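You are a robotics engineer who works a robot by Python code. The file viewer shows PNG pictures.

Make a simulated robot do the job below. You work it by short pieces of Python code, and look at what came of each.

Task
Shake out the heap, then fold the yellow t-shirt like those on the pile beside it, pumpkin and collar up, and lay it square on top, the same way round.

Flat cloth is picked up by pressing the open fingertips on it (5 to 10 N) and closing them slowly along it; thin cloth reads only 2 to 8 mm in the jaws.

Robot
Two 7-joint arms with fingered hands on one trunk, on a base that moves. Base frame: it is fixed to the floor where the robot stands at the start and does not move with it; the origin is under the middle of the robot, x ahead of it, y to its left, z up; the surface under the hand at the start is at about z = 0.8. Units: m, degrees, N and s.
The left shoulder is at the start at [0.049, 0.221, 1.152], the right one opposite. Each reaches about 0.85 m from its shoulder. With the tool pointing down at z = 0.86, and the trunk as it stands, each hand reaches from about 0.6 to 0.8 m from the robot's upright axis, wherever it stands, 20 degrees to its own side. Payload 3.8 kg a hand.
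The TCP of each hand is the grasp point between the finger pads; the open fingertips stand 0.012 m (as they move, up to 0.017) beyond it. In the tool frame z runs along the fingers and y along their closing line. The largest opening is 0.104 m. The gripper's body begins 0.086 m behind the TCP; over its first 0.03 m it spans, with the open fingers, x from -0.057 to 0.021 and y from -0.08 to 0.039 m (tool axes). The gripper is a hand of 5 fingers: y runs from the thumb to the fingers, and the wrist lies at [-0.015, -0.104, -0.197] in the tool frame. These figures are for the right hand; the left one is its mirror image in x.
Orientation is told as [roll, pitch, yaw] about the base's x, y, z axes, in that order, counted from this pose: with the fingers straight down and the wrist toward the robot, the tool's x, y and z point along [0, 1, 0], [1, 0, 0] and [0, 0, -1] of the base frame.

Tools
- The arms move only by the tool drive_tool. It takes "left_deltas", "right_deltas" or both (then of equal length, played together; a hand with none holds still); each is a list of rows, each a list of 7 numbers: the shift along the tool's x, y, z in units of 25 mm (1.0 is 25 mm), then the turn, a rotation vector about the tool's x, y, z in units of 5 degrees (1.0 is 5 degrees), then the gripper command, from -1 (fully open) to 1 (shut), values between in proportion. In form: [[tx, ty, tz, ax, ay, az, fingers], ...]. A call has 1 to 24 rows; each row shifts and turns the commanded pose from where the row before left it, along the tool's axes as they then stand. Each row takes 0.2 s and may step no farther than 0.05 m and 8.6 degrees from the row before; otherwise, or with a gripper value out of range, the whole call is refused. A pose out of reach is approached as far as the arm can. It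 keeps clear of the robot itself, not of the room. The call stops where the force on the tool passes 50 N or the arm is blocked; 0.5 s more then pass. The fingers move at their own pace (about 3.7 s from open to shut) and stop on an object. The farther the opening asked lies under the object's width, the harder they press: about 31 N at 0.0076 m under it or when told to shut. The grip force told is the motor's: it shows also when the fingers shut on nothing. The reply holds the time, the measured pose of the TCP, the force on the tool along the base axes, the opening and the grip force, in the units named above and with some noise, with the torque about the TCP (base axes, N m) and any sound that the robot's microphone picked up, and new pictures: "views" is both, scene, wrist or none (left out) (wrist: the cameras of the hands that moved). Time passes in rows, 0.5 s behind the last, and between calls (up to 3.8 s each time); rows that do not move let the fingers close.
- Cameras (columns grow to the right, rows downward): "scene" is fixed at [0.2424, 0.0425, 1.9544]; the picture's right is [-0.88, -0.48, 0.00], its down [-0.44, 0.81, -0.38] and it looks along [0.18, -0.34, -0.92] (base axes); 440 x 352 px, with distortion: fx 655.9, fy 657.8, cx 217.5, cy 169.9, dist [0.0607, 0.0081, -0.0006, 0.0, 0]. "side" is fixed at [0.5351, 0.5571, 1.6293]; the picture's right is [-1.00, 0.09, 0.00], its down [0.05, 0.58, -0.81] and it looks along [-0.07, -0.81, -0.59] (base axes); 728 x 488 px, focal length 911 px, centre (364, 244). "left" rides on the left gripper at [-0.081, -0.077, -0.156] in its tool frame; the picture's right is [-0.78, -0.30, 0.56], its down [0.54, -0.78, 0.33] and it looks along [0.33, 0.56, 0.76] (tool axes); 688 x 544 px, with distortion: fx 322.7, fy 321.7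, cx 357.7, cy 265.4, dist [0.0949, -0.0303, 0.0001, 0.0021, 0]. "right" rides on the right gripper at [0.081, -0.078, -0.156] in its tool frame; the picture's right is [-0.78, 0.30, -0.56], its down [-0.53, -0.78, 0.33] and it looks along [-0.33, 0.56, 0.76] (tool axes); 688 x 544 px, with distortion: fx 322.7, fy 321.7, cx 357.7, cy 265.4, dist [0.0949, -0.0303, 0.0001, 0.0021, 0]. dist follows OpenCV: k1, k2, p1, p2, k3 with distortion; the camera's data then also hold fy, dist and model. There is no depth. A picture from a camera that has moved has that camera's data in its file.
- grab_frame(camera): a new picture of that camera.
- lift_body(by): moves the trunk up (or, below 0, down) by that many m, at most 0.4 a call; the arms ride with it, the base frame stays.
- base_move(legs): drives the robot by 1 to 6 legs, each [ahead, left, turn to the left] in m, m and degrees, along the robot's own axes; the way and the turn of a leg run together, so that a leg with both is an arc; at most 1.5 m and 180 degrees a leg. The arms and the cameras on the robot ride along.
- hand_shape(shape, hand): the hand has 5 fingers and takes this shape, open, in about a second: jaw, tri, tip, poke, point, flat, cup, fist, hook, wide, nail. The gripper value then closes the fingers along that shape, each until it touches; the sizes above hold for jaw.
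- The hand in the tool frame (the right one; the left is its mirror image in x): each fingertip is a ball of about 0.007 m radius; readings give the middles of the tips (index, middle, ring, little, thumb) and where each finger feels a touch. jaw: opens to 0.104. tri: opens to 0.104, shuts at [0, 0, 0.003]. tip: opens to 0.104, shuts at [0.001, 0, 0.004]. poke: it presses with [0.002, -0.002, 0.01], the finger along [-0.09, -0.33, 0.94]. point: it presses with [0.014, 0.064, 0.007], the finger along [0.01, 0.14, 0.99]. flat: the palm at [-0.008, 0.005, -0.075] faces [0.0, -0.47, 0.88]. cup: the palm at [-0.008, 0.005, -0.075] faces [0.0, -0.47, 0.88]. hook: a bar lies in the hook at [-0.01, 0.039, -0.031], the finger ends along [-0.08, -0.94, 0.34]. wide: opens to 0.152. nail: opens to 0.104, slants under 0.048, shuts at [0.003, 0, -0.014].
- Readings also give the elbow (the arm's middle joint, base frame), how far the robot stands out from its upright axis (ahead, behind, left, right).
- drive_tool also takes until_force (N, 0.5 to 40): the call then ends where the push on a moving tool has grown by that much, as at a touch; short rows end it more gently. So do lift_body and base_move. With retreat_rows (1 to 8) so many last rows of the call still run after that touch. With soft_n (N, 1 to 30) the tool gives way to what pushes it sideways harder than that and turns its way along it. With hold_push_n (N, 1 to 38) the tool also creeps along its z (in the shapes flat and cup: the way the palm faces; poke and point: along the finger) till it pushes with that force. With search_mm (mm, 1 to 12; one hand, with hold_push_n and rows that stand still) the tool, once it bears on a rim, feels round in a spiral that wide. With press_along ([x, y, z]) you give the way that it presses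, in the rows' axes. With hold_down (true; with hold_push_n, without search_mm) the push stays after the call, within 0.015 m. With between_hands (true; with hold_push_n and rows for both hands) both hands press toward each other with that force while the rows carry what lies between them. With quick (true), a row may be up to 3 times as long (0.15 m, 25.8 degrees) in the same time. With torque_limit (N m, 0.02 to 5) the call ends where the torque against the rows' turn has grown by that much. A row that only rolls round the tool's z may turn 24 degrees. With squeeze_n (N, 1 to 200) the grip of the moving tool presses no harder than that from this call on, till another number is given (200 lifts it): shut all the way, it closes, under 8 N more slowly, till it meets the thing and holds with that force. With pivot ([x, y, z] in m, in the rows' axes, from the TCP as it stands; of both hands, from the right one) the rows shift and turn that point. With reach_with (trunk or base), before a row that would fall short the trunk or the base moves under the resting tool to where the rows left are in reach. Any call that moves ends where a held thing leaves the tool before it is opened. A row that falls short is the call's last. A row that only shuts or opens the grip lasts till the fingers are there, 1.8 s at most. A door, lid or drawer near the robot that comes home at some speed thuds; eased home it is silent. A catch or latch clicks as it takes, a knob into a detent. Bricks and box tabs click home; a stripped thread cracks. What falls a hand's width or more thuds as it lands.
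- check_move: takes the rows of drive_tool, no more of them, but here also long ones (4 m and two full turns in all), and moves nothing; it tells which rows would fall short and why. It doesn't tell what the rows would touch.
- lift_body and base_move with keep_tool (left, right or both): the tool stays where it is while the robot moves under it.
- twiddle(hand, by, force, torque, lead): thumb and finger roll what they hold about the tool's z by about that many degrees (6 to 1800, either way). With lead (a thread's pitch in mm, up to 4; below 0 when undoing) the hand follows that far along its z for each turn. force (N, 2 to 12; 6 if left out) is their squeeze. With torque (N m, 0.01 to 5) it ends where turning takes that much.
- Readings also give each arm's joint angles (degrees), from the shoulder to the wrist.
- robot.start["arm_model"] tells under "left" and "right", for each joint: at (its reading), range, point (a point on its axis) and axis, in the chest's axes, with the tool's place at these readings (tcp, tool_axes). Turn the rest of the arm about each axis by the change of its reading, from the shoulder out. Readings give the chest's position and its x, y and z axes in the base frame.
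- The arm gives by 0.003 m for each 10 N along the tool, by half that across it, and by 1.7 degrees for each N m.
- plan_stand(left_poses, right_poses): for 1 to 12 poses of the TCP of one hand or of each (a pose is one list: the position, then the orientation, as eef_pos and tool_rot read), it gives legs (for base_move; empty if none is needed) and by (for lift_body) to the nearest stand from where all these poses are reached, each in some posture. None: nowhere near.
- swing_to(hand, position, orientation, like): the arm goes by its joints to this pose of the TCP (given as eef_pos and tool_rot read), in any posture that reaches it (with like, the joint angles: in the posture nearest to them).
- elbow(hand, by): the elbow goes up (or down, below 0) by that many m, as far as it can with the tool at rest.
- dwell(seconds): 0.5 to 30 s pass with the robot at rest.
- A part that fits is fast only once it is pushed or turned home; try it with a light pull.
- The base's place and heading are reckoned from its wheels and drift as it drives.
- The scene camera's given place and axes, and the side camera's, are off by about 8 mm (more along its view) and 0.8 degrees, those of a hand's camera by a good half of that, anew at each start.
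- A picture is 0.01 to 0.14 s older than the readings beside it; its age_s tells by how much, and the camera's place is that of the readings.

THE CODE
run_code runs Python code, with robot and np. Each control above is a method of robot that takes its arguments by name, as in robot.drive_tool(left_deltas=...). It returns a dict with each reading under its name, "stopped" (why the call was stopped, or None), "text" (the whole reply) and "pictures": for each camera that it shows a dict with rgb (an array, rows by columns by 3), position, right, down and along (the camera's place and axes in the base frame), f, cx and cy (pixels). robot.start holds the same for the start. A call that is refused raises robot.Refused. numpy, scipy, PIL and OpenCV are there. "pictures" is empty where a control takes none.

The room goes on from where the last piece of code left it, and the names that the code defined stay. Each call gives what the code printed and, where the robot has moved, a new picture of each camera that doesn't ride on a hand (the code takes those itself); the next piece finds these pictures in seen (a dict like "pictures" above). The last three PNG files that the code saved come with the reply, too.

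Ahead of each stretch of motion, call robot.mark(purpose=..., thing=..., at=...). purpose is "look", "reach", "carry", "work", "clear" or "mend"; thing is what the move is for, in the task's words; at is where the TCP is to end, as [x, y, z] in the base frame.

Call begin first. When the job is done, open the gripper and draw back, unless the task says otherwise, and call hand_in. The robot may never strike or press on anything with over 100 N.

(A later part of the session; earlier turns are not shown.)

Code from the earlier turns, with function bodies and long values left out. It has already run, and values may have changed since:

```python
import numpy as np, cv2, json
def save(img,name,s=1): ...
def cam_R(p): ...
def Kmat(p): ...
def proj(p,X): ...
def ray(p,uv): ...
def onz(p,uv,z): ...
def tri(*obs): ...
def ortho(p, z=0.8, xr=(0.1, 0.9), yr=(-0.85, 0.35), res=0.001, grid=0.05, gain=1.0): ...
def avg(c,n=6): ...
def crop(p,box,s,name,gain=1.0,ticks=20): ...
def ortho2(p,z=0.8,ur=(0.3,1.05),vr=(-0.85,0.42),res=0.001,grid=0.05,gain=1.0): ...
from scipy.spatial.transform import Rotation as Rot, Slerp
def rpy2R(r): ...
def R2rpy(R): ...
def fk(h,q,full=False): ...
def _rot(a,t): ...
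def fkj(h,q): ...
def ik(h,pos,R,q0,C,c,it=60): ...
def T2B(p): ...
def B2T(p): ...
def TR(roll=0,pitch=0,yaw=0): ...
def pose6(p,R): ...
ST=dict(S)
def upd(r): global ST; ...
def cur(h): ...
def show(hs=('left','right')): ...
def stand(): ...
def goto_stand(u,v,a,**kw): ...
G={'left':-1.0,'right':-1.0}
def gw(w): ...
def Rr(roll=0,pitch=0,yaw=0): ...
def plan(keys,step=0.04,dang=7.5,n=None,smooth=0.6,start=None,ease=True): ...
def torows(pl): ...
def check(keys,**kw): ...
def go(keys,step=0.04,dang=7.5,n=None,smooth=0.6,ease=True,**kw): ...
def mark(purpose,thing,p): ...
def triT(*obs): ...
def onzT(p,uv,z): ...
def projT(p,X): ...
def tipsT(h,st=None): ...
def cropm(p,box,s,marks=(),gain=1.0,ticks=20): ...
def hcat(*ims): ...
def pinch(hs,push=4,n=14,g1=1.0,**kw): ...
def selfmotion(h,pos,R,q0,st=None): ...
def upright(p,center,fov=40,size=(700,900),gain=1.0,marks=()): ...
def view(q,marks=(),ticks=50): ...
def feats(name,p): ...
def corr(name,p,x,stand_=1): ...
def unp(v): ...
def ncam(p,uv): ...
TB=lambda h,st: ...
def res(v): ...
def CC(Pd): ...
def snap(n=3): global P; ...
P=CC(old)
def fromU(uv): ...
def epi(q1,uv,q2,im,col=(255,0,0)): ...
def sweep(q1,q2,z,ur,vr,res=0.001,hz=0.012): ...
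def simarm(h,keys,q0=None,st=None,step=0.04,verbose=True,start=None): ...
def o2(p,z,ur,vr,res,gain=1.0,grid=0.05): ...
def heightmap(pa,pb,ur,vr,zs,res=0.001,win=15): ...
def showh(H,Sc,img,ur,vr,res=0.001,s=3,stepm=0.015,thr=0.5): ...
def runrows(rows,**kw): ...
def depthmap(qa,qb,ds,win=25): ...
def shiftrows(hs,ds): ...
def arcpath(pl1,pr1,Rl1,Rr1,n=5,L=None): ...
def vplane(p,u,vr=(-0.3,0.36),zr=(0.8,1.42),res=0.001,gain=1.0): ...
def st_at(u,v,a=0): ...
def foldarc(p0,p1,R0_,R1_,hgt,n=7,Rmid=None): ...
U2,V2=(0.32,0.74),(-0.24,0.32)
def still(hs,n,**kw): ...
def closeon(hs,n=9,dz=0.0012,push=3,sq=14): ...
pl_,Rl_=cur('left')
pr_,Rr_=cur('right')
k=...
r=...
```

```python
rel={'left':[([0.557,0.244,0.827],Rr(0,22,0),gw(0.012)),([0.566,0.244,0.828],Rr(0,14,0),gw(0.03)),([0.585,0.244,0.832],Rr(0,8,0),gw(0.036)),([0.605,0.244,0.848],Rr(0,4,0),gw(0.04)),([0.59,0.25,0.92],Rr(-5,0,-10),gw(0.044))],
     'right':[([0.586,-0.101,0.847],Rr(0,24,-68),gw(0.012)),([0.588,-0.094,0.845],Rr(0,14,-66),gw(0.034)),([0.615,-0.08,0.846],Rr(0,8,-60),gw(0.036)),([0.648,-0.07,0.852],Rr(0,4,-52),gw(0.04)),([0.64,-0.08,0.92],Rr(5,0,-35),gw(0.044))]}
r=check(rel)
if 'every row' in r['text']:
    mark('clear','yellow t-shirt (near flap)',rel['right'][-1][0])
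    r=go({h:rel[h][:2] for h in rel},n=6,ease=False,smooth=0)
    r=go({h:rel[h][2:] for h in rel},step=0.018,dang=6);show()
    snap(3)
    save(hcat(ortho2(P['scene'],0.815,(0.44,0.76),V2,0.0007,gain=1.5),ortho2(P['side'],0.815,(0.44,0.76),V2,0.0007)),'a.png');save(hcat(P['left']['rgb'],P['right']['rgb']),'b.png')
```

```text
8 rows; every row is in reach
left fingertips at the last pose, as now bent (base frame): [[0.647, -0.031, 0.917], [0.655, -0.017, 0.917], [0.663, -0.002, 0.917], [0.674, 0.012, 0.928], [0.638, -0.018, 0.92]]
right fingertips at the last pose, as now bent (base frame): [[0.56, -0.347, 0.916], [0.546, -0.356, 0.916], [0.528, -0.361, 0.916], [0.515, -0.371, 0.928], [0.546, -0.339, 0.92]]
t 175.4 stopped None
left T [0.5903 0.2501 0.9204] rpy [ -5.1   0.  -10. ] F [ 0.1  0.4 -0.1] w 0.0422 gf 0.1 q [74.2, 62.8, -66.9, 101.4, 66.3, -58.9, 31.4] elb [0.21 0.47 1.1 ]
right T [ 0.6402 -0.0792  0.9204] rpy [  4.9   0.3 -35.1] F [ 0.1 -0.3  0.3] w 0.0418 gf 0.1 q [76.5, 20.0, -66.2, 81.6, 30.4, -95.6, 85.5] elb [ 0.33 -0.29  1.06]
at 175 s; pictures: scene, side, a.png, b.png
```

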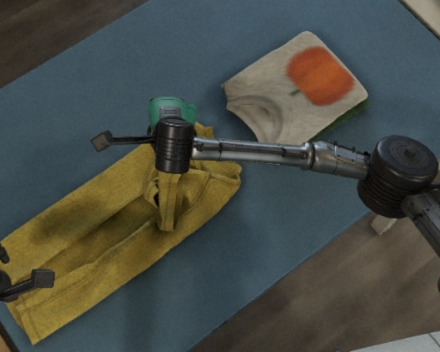

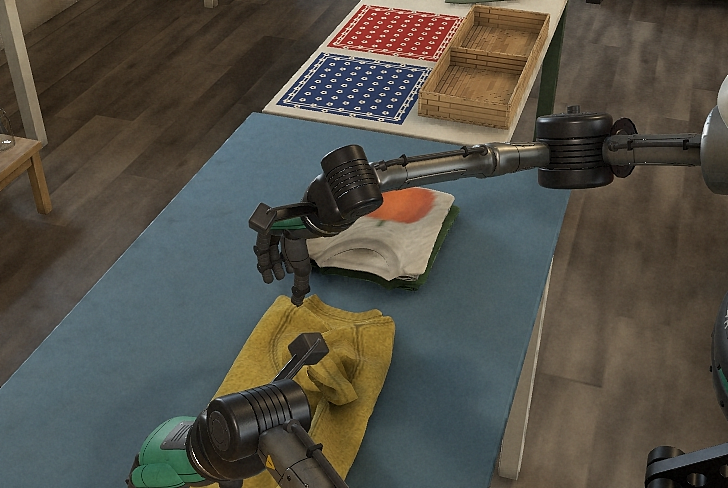

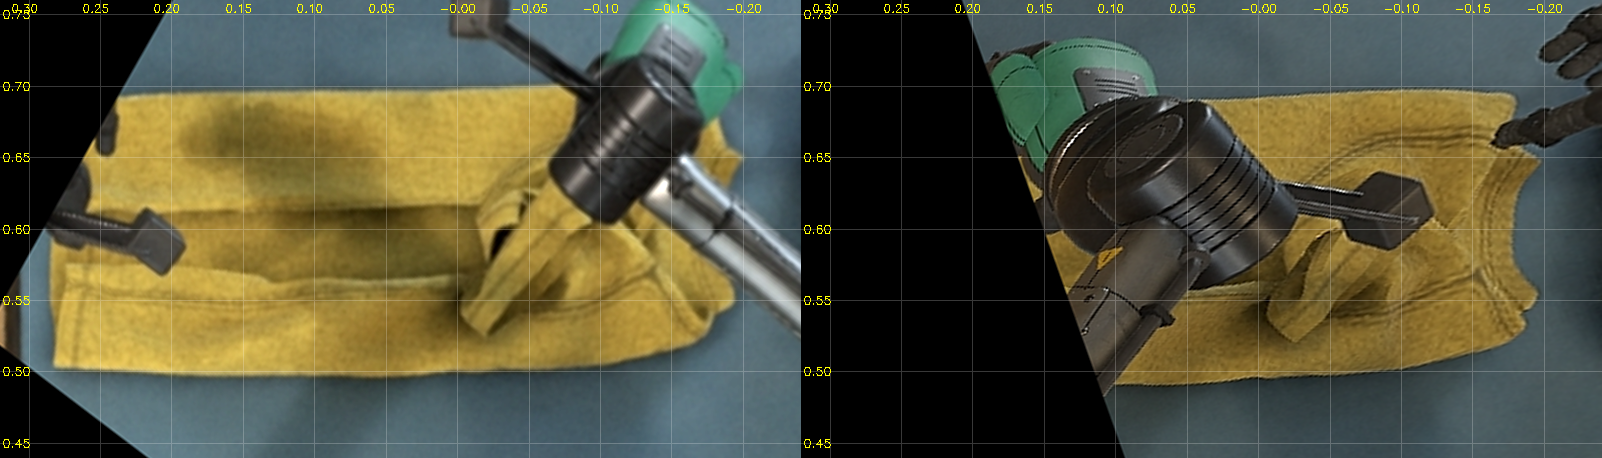

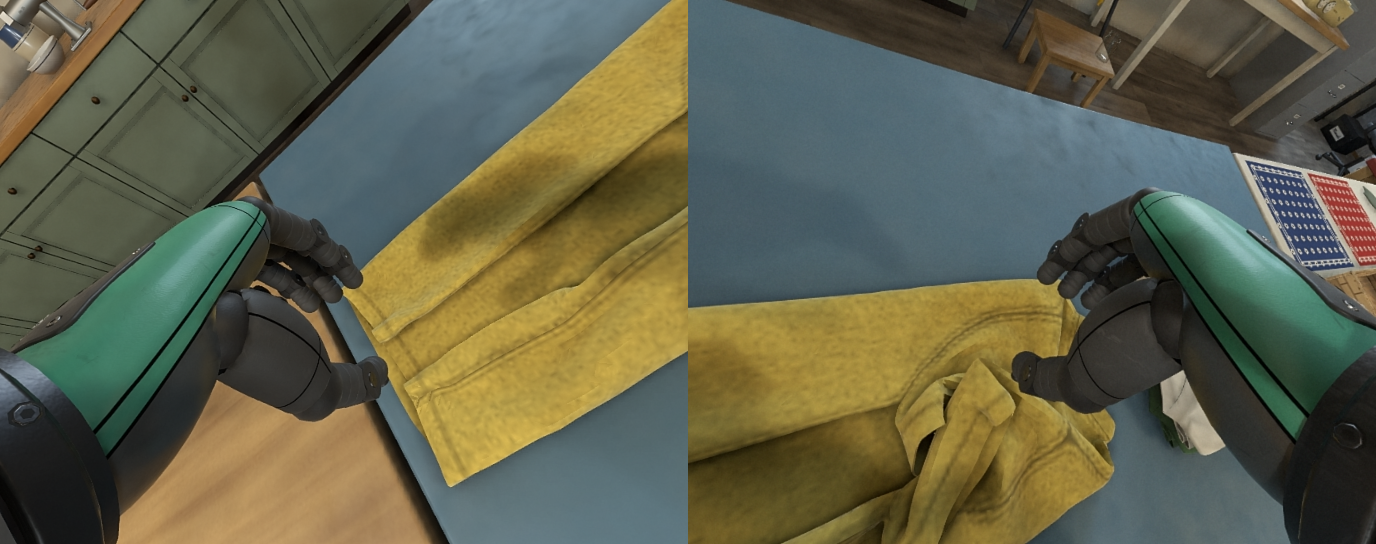

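```python
snap(4)
save(hcat(crop(P['right'],(170,280,450,544),3,None),crop(P['scene'],(120,130,260,260),6,None,1.5)),'a.png')
save(crop(P['side'],(250,280,420,430),5,None),'b.png')
print(triT((P['right'],(290,359)),(P['scene'],(160,168))))
```

```text
(array([ 0.6311, -0.0671,  0.8351]), array([0.0005, 0.0005]))
at 175 s; pictures: a.png, b.png
```

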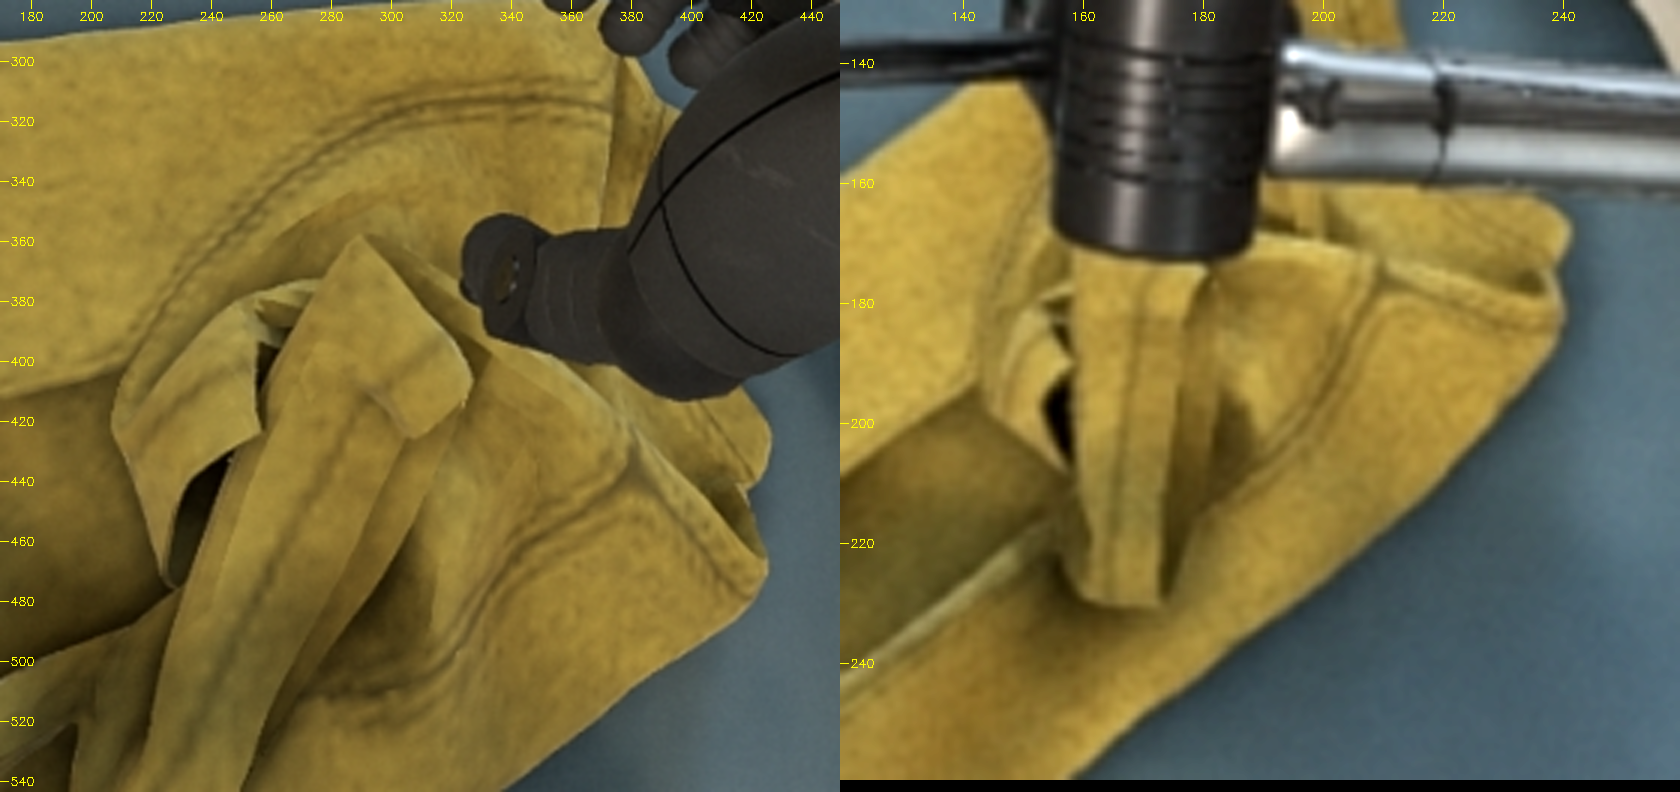

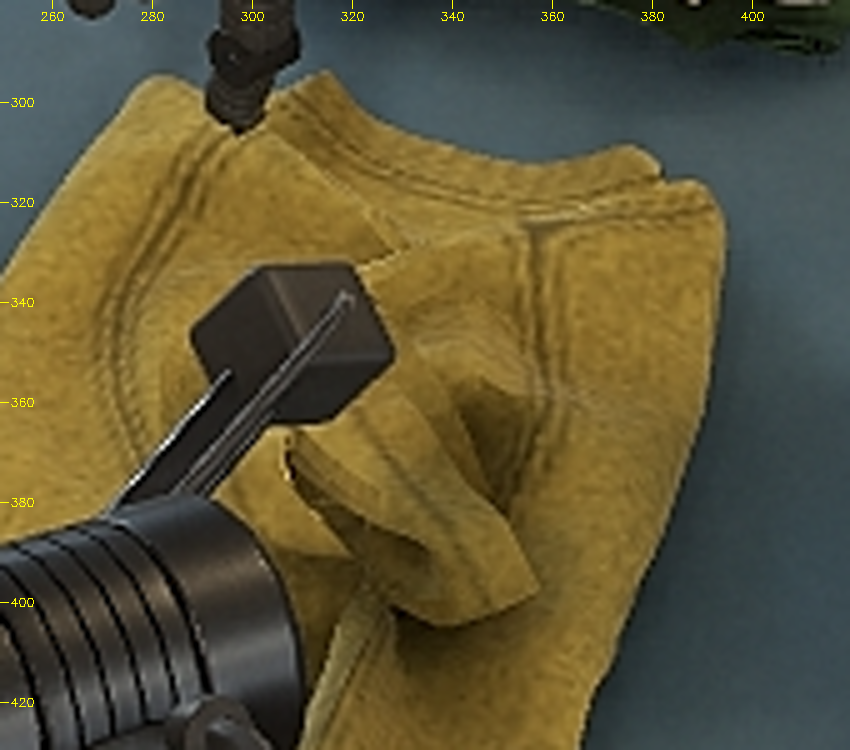

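```python
print('under corner',triT((P['side'],(357,398)),(P['scene'],(173,230.3))))
print('under fold',triT((P['side'],(340,404.5)),(P['scene'],(160,229))))
print('top corner',triT((P['right'],(326,407)),(P['scene'],(180.5,174.5))))
ur,vr=(0.49,0.71),(-0.2,0.04)
H,Sc=heightmap(P['right'],P['side'],ur,vr,np.arange(0.80,0.88,0.001),win=12)
a=showh(H,Sc,ortho2(P['right'],0.84,ur,vr,0.001,0),ur,vr,s=3,stepm=0.012)
H,Sc=heightmap(P['scene'],P['side'],ur,vr,np.arange(0.80,0.88,0.001),win=14)
b=showh(H,Sc,ortho2(P['side'],0.84,ur,vr,0.001,0),ur,vr,s=3,stepm=0.012)
save(hcat(a,b),'a.png')
```

```text
under corner (array([ 0.5209, -0.0188,  0.8215]), array([0.0023, 0.0023]))
under fold (array([ 0.5368, -0.0016,  0.8215]), array([0.0023, 0.0023]))
top corner (array([ 0.5941, -0.0865,  0.8437]), array([0.0013, 0.0013]))
at 175 s; pictures: a.png
```

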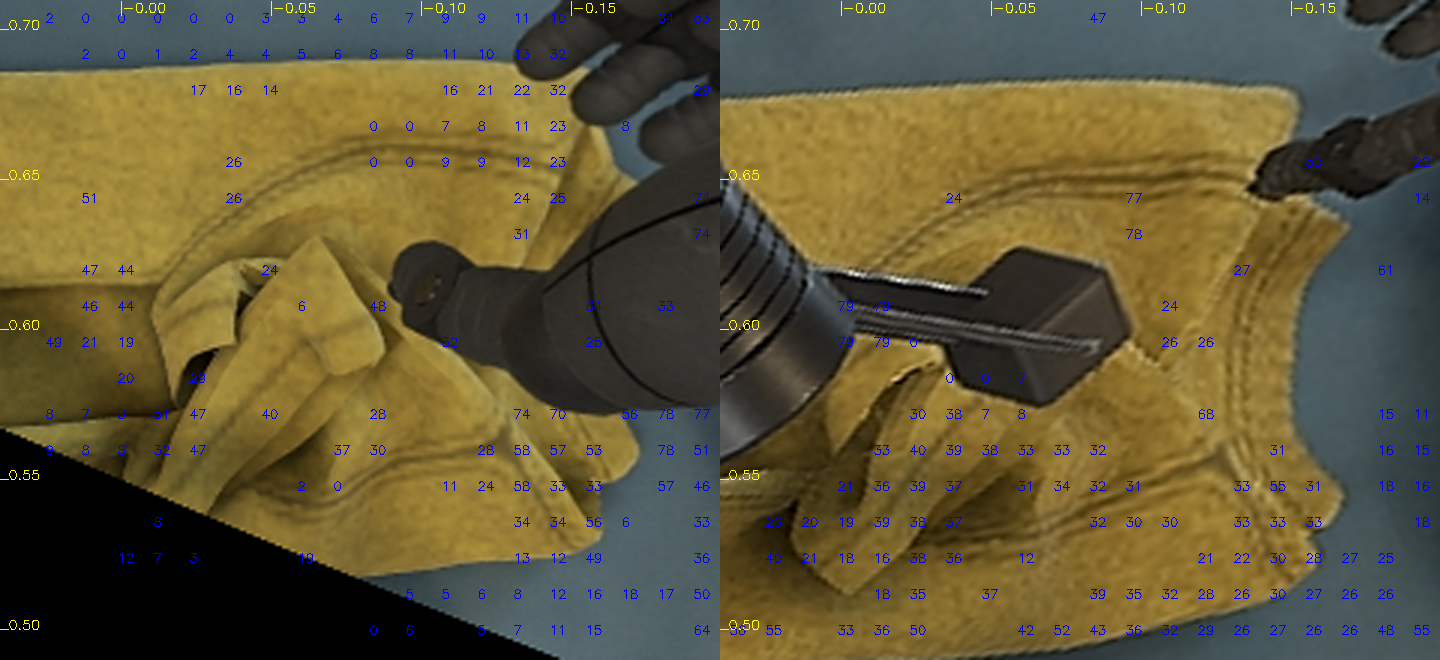

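```python
s0=stand();st2=st_at(0.10,0.02);d=np.array([0.10-s0[0],0.02-s0[1],0])
stt={h:(cur(h)[0]+d,cur(h)[1]) for h in ['left','right']}
for yl,yr in [(-85,85),(-75,75)]:
    ap={'left':[([0.672,0.262,0.88],Rr(0,0,yl)),([0.672,0.262,0.817],None)],'right':[([0.56,0.14,0.92],Rr(0,0,45)),([0.522,0.262,0.88],Rr(0,0,yr)),([0.522,0.262,0.817],None)]}
    fo={'left':foldarc([0.672,0.262,0.817],[0.675,-0.155,0.85],Rr(0,0,yl),Rr(0,15,yl),0.13),'right':foldarc([0.522,0.262,0.817],[0.525,-0.155,0.85],Rr(0,0,yr),Rr(0,-20,yr),0.13)}
    for h in ap:
        simarm(h,ap[h],st=st2,start=stt);simarm(h,ap[h]+fo[h][:4],st=st2,start=stt);simarm(h,ap[h]+fo[h],st=st2,start=stt)
```

```text
left worst 0.0 q [ 70.  44. -65.  62. 106. -74. -77.] elbow [0.36 0.42 1.05]
left worst 0.0001 q [ 90.  16. -72.  64.  94. -79. -40.] elbow [0.43 0.3  1.12]
left worst 0.0281 q [ 87. -17. -83.  27.  91. -65. -43.] elbow [0.42 0.13 1.12]
right worst 0.0004 q [ 70.  -5. -81.  71.  69. -55. -15.] elbow [ 0.41 -0.15  1.02]
right worst 0.0004 q [ 67.  46. -58. 115.  94. -62. -26.] elbow [ 0.35 -0.39  1.05]
right worst 0.0005 q [ 41.  68. -48. 105. 124. -56. -76.] elbow [ 0.23 -0.46  1.05]
left worst 0.0 q [ 68.  48. -65.  69. 105. -67. -66.] elbow [0.34 0.44 1.05]
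left worst 0.0002 q [ 90.  19. -73.  69.  90. -75. -27.] elbow [0.43 0.31 1.12]
left worst 0.0172 q [ 87. -21. -82.  21.  88. -65. -36.] elbow [0.41 0.11 1.11]
right worst 0.0003 q [ 70.  -3. -82.  75.  60. -54.   2.] elbow [ 0.41 -0.16  1.02]
right worst 0.0003 q [ 68.  49. -60. 120.  86. -57. -12.] elbow [ 0.34 -0.4   1.06]
right worst 0.0004 q [ 40.  74. -52. 112. 124. -43. -70.] elbow [ 0.22 -0.48  1.08]
at 175 s; pictures: none, as the robot has not moved
```

```python
for ub,vb in [(0.105,0.0),(0.11,-0.01)]:
    st2=st_at(ub,vb);d=np.array([ub-s0[0],vb-s0[1],0]);stt={h:(cur(h)[0]+d,cur(h)[1]) for h in ['left','right']}
    yl,yr=-82,82
    ap={'left':[([0.672,0.262,0.88],Rr(0,0,yl)),([0.672,0.262,0.817],None)],'right':[([0.56,0.14,0.92],Rr(0,0,45)),([0.522,0.262,0.88],Rr(0,0,yr)),([0.522,0.262,0.817],None)]}
    fo={'left':foldarc([0.672,0.262,0.817],[0.675,-0.16,0.85],Rr(0,0,yl),Rr(0,5,-78),0.13),'right':foldarc([0.522,0.262,0.817],[0.525,-0.16,0.85],Rr(0,0,yr),Rr(0,-20,yr),0.13)}
    for h in ap:
        simarm(h,ap[h],st=st2,start=stt);simarm(h,ap[h]+fo[h],st=st2,start=stt)
r=robot.plan_stand(left_poses=[pose6([0.672,0.262,0.817],TR(0,0,-82)),pose6([0.675,-0.16,0.85],TR(0,5,-78))],right_poses=[pose6([0.522,0.262,0.817],TR(0,0,82)),pose6([0.525,-0.16,0.85],TR(0,-20,82))]);print(r['text'])
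```

```text
left worst 0.0 q [ 69.  47. -64.  64. 107. -73. -76.] elbow [0.35 0.42 1.06]
left worst 0.0001 q [ 82.  -9. -78.  40.  88. -60. -36.] elbow [0.43 0.15 1.08]
right worst 0.0004 q [ 71.  -8. -82.  69.  66. -54. -10.] elbow [ 0.41 -0.15  1.02]
right worst 0.0004 q [ 40.  69. -50. 109. 122. -50. -71.] elbow [ 0.24 -0.49  1.06]
left worst 0.0 q [ 68.  49. -64.  65. 108. -73. -77.] elbow [0.35 0.41 1.06]
left worst 0.0001 q [ 82.  -5. -78.  46.  87. -60. -34.] elbow [0.44 0.16 1.08]
right worst 0.0004 q [ 71. -10. -82.  67.  66. -54.  -9.] elbow [ 0.41 -0.15  1.03]
right worst 0.0004 q [ 40.  69. -50. 111. 120. -49. -70.] elbow [ 0.24 -0.5   1.06]
legs: [[0.075, 0.0, 0.0]]
by: -0.2
at 175 s; pictures: scene, side
```

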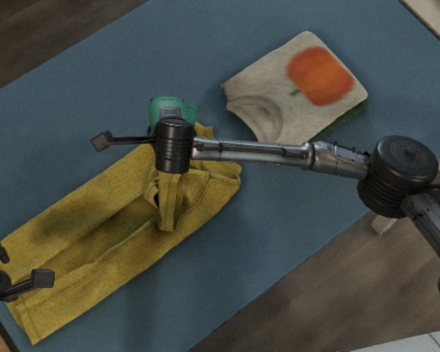

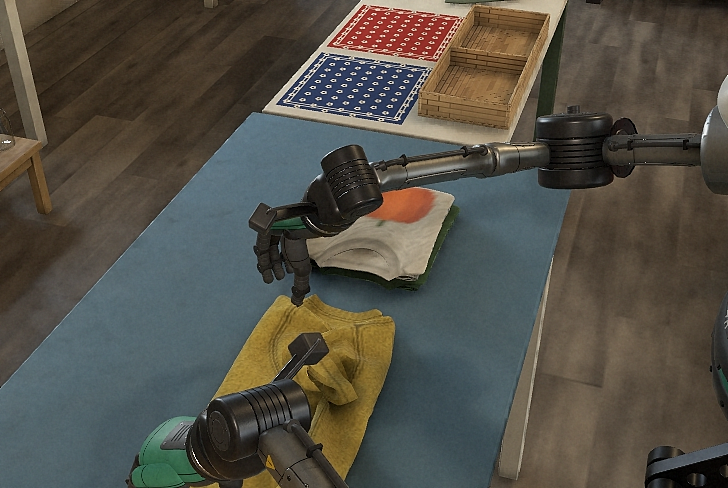

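```python
mark('reach','yellow t-shirt (hem corners)',[0.522,0.26,0.817])
r=goto_stand(0.108,-0.005,0)
k={'left':[([0.682,0.255,0.91],Rr(0,0,-48),gw(0.048)),([0.672,0.26,0.875],Rr(0,0,-82),gw(0.048))],'right':[([0.60,0.08,0.93],Rr(0,0,30),gw(0.048)),([0.522,0.26,0.875],Rr(0,0,82),gw(0.048))]}
r=check(k,step=0.045,dang=8)
if 'every row' in r['text']:
    r=go(k,step=0.045,dang=8);show()
    snap(3)
    U3,V3=(0.45,0.75),(0.05,0.34)
    save(hcat(ortho2(P['left'],0.812,U3,V3,0.0005),ortho2(P['right'],0.812,U3,V3,0.0005),ortho2(P['scene'],0.812,U3,V3,0.0005,gain=1.5)),'a.png');save(hcat(P['left']['rgb'],P['right']['rgb']),'b.png')
```

```text
leg [ 0.095 -0.009  0.3  ] stand [ 0.108 -0.004  0.   ] None
16 rows; every row is in reach
left fingertips at the last pose, as now bent (base frame): [[0.706, -0.071, 0.87], [0.723, -0.075, 0.87], [0.739, -0.08, 0.874], [0.752, -0.086, 0.886], [0.729, -0.016, 0.872]]
right fingertips at the last pose, as now bent (base frame): [[0.595, 0.044, 0.871], [0.609, 0.035, 0.871], [0.624, 0.026, 0.874], [0.637, 0.02, 0.887], [0.569, -0.007, 0.872]]
t 181.2 stopped None
left T [0.6733 0.2603 0.8745] rpy [  0.1   0.  -82.1] F [-0.   0.1  0.1] w 0.0476 gf 0.0 q [72.7, 49.9, -62.9, 68.8, 107.2, -77.2, -71.0] elb [0.35 0.42 1.08]
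right T [0.5239 0.2597 0.8758] rpy [ 0.1 -0.2 82.1] F [-0.1 -0.4  0.4] w 0.0464 gf 0.0 q [80.0, -6.8, -83.4, 72.7, 73.4, -55.6, -4.7] elb [ 0.43 -0.16  1.07]
at 181 s; pictures: scene, side, a.png, b.png
```

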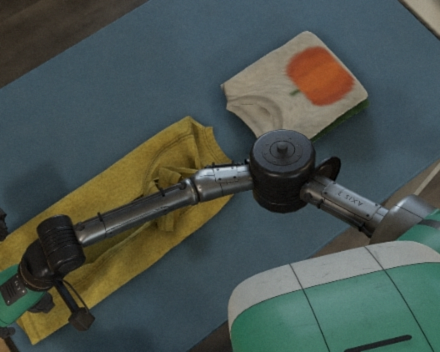

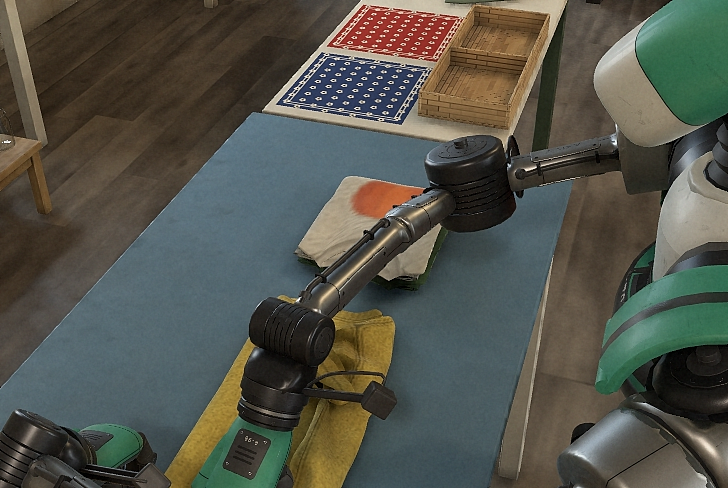

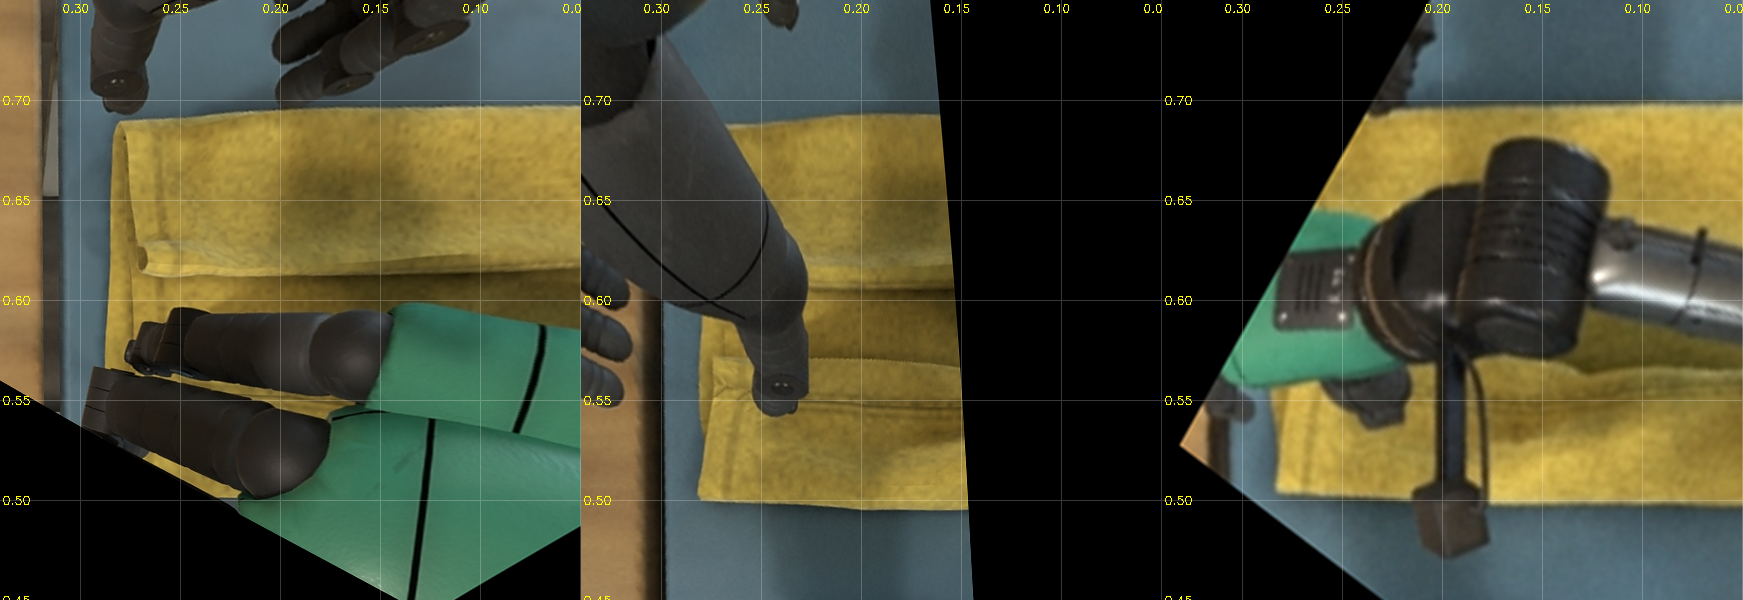

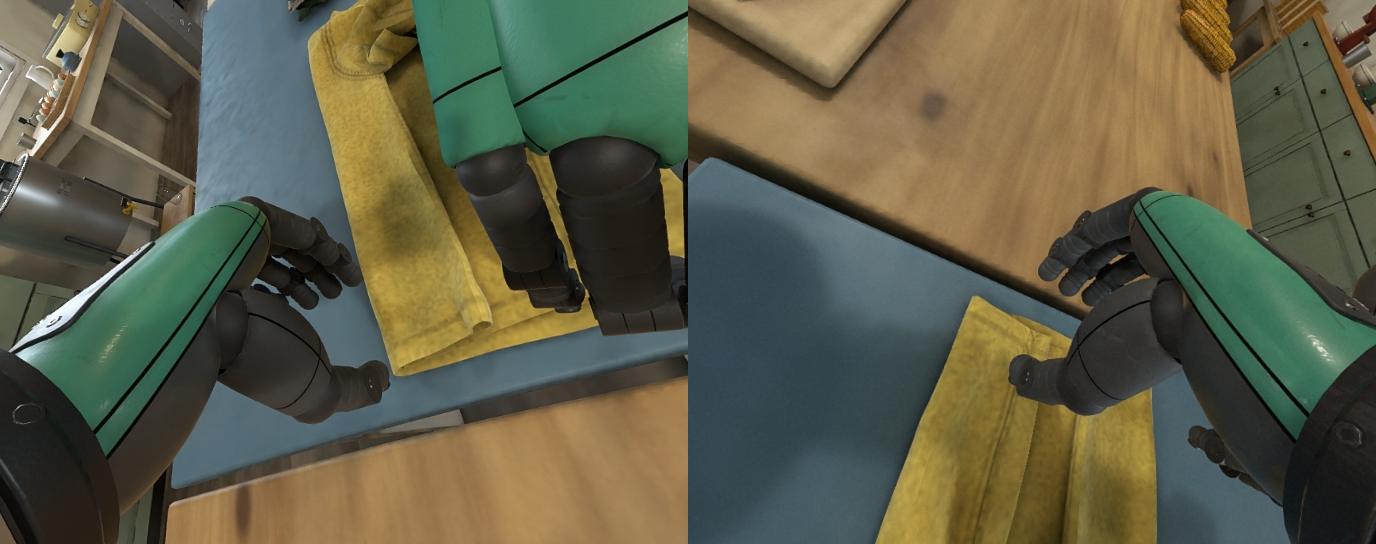

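```python
k={'left':[([0.667,0.264,0.845],Rr(0,-7,-84)),([0.667,0.264,0.820],None)],'right':[([0.522,0.263,0.845],Rr(0,9,84)),([0.522,0.263,0.820],None)]}
r=check({'left':k['left']+[(None,Rr(0,-18,-84))],'right':k['right']+[(None,Rr(0,20,84))]},step=0.02)
if 'every row' in r['text']:
    r=go(k,step=0.02)
    r=still(['left','right'],4,hold_push_n=3);show();print(tipsT('left').round(4),tipsT('right').round(4))
    snap(1)
    save(hcat(cropm(P['left'],(220,180,520,480),2.6,tipsT('left')),cropm(P['right'],(200,180,500,480),2.6,tipsT('right'))),'a.png')
```

```text
6 rows; right hand would fall short: row 6 (row 6: joint 2 at its end (1 is at the shoulder); short by 0.0 m and 3.0 degrees; the last pose is in reach with the trunk moved by -0.1 m; with reach_with the robot looks for a place from which the rows are in reach)
left fingertips at the last pose, as now bent (base frame): [[0.701, -0.065, 0.825], [0.717, -0.071, 0.827], [0.733, -0.075, 0.829], [0.747, -0.078, 0.841], [0.725, -0.011, 0.807]]
right fingertips at the last pose, as now bent (base frame): [[0.593, 0.047, 0.805], [0.607, 0.038, 0.805], [0.623, 0.031, 0.808], [0.638, 0.029, 0.819], [0.569, -0.005, 0.827]]
at 181 s; pictures: scene, side
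```

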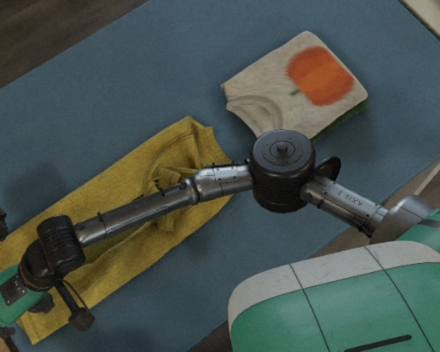

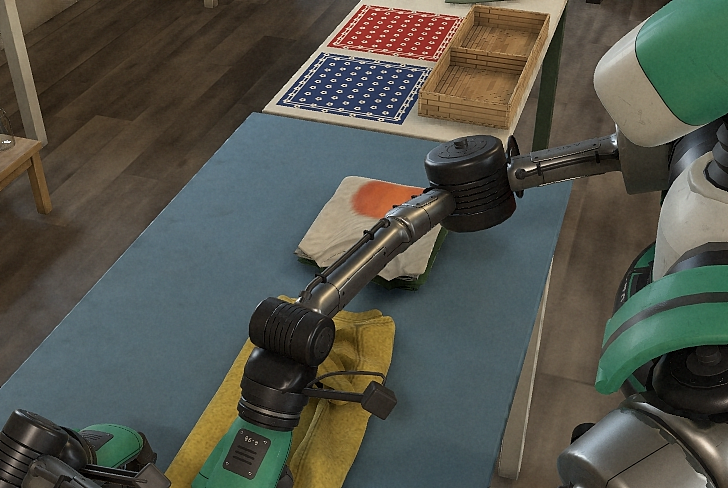

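```python
for yr,pe in [(84,14),(78,15),(75,18),(90,14)]:
    print(yr,pe,end=': ');r=robot.check_move(right_deltas=torows(plan({'right':[([0.522,0.263,0.845],Rr(0,9,yr)),([0.522,0.263,0.818],None),(None,Rr(0,pe,yr))]},step=0.02))['right']);print(r['text'].split('\n')[0][:150])
    simarm('right',[([0.522,0.263,0.845],Rr(0,9,yr)),([0.522,0.263,0.818],None),(None,Rr(0,pe,yr))])
```

```text
84 14: every row is in reach
right worst 0.0 q [ 79. -21. -88.  51.  77. -63. -13.] elbow [ 0.4  -0.09  1.07]
78 15: every row is in reach
right worst 0.0007 q [ 80. -21. -90.  52.  75. -63.  -5.] elbow [ 0.41 -0.09  1.07]
75 18: every row is in reach
right worst 0.0192 q [ 76. -21. -83.  52.  65. -69.  -2.] elbow [ 0.41 -0.1   1.09]
90 14: every row is in reach
right worst 0.0249 q [ 75. -18. -82.  53.  71. -66. -19.] elbow [ 0.42 -0.11  1.09]
at 181 s; pictures: scene, side
```

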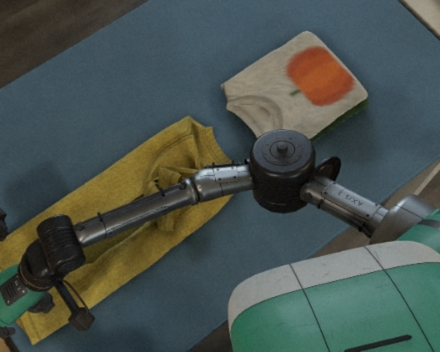

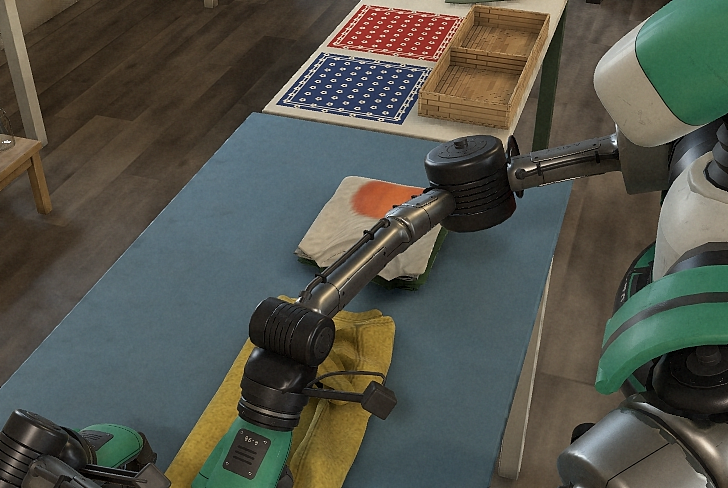

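```python
k={'left':[([0.667,0.264,0.845],Rr(0,-7,-84)),([0.667,0.264,0.820],None)],'right':[([0.523,0.263,0.845],Rr(0,9,80)),([0.523,0.263,0.820],None)]}
r=go(k,step=0.02)
r=still(['left','right'],4,hold_push_n=3);show();print(tipsT('left').round(4),tipsT('right').round(4))
snap(1)
save(hcat(cropm(P['left'],(220,180,520,480),2.6,tipsT('left')),cropm(P['right'],(200,180,500,480),2.6,tipsT('right'))),'a.png')
```

```text
| left_mean force: [0.07, 0.27, 0.6] | left_touch: [-, -, -, -, [-0.0024, -0.0356, 0.0124]] | right_mean force: [0.09, -0.16, 1.05] | right_touch: [[0.01, 0.0323, 0.0125], -, -, -, -]
t 183.5 stopped None
left T [0.6666 0.2635 0.8167] rpy [ -0.3  -6.7 -83.8] F [0.2 0.3 1.2] w 0.0476 gf 0.1 q [65.1, 47.7, -60.2, 61.4, 112.9, -75.1, -83.2] elb [0.34 0.41 1.05]
right T [0.5227 0.2623 0.8172] rpy [ 0.1  8.9 79.9] F [0.9 0.4 4.9] w 0.0464 gf 0.1 q [78.9, -15.4, -89.4, 59.0, 74.2, -57.5, -5.6] elb [ 0.41 -0.12  1.06]
[[0.6642 0.2325 0.8163]
 [0.6815 0.2335 0.8172]
 [0.6977 0.2356 0.8205]
 [0.7109 0.237  0.8325]
 [0.663  0.2946 0.8101]] [[0.5217 0.2931 0.8093]
 [0.5384 0.2892 0.8095]
 [0.5556 0.2873 0.8119]
 [0.5703 0.2891 0.8246]
 [0.5169 0.2311 0.8188]]
at 184 s; pictures: scene, side, a.png
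```

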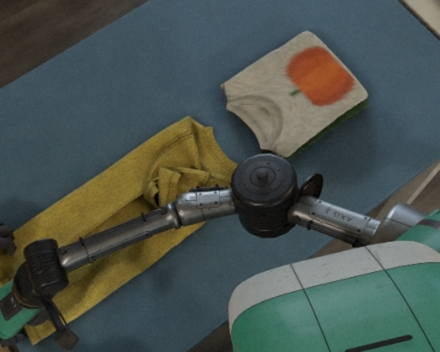

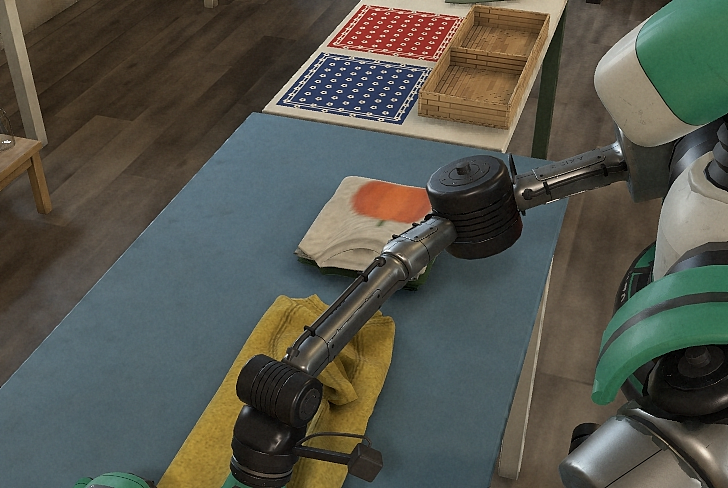

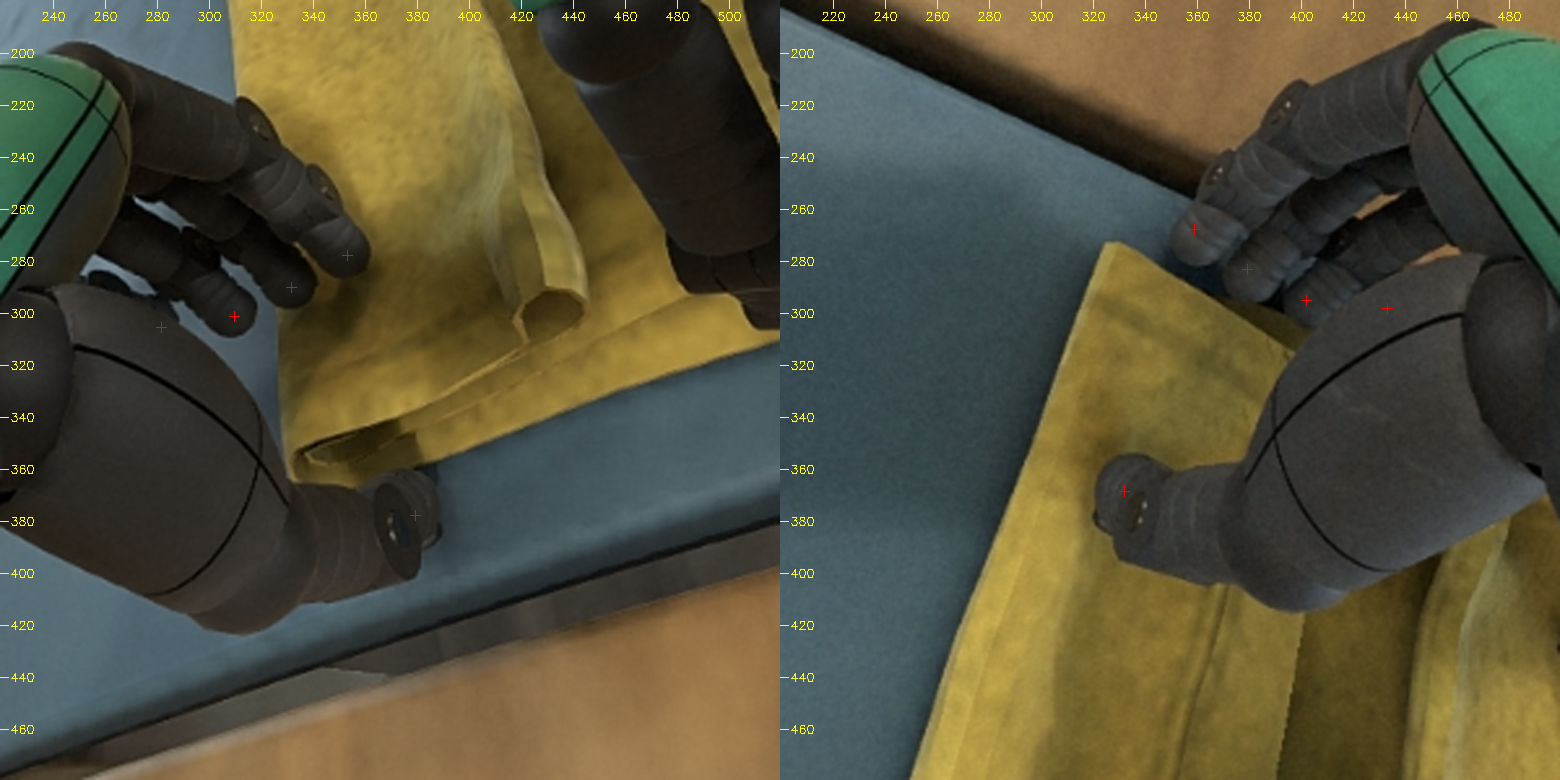

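```python
n=10;rows={}
for h,dp in (('left',-5),('right',0)):
    R_=cur(h)[1];R1=Rr(0,R2rpy(R_)[1]+dp,R2rpy(R_)[2]) if dp else R_
    rv=np.degrees(Rot.from_matrix(R_.T@R1).as_rotvec())/5/n
    rows[h]=[[0,0,0.002/n/0.025,*[float(x) for x in rv],float(g)] for g in np.linspace(G[h],gw(0.006),n+1)[1:]]+[[0,0,0,0,0,0,1.0]]
r=runrows(rows,hold_push_n=4,squeeze_n=14);show();print(ST['left_fingertips'],ST['right_fingertips'])
snap(1)
save(hcat(cropm(P['left'],(220,180,520,480),2.6,tipsT('left')),cropm(P['right'],(200,180,500,480),2.6,tipsT('right'))),'a.png')
```

```text
| right_touch: [[0.0095, 0.011, 0.0113], -, -, -, -]
t 186.2 stopped None
left T [0.6666 0.2622 0.8127] rpy [  0.2 -12.3 -83.9] F [-0.8 -0.8  5.2] w 0.0138 gf 13.7 q [62.5, 46.8, -57.3, 57.9, 117.3, -75.9, -88.5] elb [0.34 0.41 1.04]
right T [0.522  0.2615 0.813 ] rpy [ 0.2  8.9 80. ] F [0.  0.4 4.8] w 0.0108 gf 14.2 q [78.5, -15.4, -89.5, 58.8, 74.1, -57.3, -5.9] elb [ 0.41 -0.12  1.06]
[[-0.0063, 0.0116, 0.0033], [0.0115, 0.0124, 0.0034], [0.0282, 0.0094, 0.0002], [0.0418, 0.0104, -0.0124], [-0.0009, -0.0048, -0.0002]] [[0.0064, 0.0111, 0.0032], [-0.011, 0.0105, 0.0029], [-0.0285, 0.0077, 0.0005], [-0.0421, 0.0095, -0.0118], [0.0013, -0.003, 0.0]]
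at 186 s; pictures: scene, side, a.png
```

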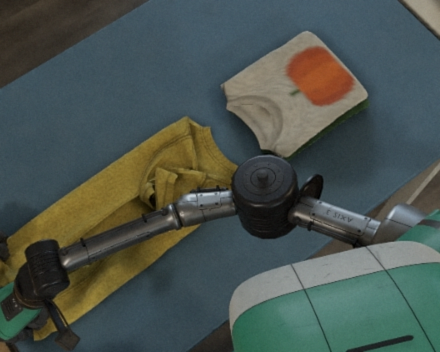

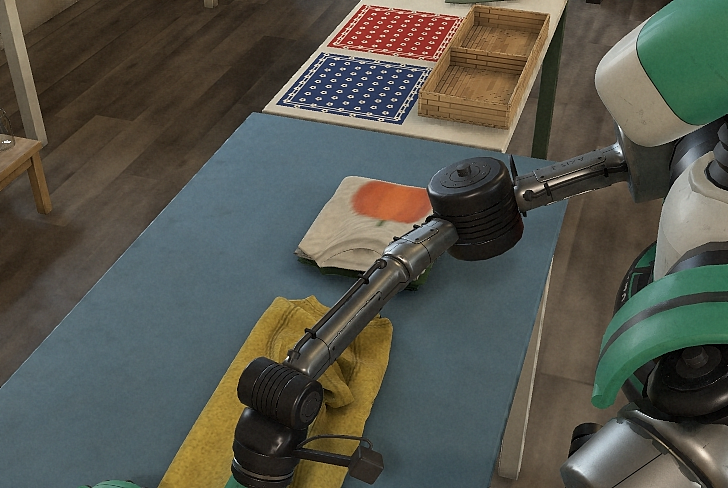

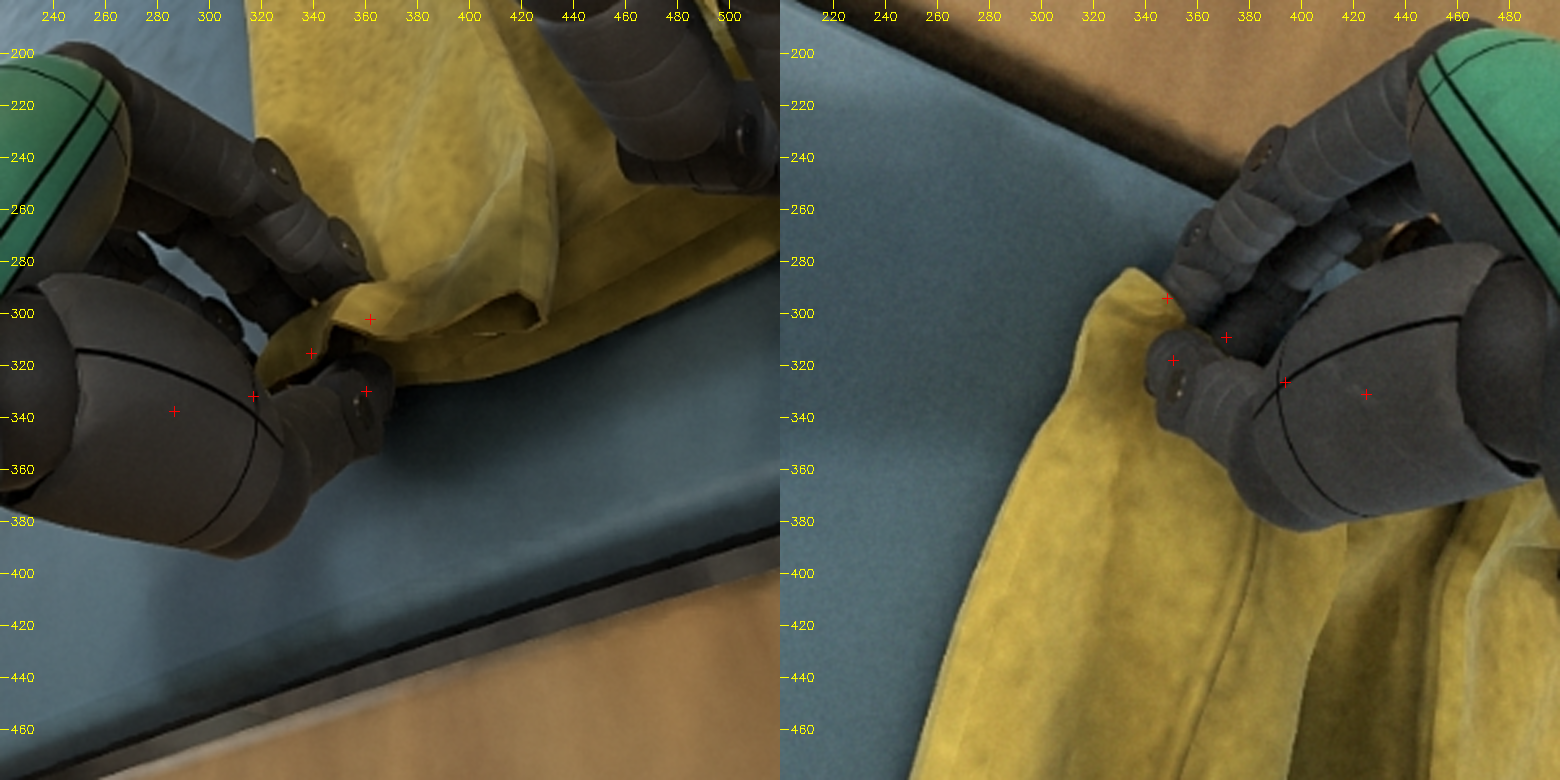

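```python
import inspect
show()
```

```text
t 186.2 stopped None
left T [0.6666 0.2622 0.8127] rpy [  0.2 -12.3 -83.9] F [-0.8 -0.8  5.2] w 0.0138 gf 13.7 q [62.5, 46.8, -57.3, 57.9, 117.3, -75.9, -88.5] elb [0.34 0.41 1.04]
right T [0.522  0.2615 0.813 ] rpy [ 0.2  8.9 80. ] F [0.  0.4 4.8] w 0.0108 gf 14.2 q [78.5, -15.4, -89.5, 58.8, 74.1, -57.3, -5.9] elb [ 0.41 -0.12  1.06]
at 186 s; pictures: none, as the robot has not moved
```

```python
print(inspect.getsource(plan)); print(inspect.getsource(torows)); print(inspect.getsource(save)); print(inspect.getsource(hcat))
snap(3)
save(P['side']['rgb'],'a.png',1.5)
a=ortho2(P['side'],0.815,(0.35,0.9),(-0.55,0.4),0.001,0.05)
save(a,'b.png',1.3)
save(hcat([P['left']['rgb'],P['right']['rgb']]),'c.png',1)
```

```text
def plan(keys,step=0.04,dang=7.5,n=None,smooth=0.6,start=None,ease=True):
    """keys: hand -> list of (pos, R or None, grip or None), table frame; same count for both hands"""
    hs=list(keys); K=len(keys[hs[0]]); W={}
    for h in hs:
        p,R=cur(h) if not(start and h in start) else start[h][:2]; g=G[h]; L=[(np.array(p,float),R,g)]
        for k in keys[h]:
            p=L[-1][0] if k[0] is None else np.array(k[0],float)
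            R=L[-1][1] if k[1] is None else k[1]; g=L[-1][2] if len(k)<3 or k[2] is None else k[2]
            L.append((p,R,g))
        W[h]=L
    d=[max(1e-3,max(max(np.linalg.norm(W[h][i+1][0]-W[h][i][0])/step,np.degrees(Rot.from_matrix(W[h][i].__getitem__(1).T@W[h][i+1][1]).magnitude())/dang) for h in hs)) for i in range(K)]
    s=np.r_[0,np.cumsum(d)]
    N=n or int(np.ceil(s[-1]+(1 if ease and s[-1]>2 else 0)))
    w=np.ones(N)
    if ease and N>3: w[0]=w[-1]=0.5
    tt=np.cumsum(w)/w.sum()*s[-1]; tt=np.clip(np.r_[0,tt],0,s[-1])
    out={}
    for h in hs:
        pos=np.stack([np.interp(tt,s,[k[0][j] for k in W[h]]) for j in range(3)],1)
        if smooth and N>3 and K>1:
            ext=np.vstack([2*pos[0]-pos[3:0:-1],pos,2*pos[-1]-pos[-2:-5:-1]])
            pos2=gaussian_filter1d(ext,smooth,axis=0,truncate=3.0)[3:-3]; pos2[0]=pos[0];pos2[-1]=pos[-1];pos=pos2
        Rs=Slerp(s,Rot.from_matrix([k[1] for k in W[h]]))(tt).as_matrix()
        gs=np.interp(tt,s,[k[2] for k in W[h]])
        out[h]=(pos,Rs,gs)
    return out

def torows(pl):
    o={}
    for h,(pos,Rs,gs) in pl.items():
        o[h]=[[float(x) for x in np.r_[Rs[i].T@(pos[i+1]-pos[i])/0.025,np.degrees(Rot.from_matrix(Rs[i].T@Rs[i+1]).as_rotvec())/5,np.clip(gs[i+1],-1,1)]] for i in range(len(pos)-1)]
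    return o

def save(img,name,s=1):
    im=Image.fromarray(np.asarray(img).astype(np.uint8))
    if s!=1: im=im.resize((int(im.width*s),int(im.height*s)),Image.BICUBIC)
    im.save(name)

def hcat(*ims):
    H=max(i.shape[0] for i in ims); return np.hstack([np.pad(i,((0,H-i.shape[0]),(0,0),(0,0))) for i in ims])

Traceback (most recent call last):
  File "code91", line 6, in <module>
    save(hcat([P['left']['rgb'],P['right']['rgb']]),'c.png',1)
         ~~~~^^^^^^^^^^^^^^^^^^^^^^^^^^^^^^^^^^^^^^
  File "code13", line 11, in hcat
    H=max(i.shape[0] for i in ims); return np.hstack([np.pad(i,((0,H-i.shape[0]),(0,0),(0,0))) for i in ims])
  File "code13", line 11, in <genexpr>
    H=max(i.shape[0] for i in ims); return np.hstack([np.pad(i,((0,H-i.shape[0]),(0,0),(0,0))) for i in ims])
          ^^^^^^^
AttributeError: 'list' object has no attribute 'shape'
at 186 s; pictures: a.png, b.png
```

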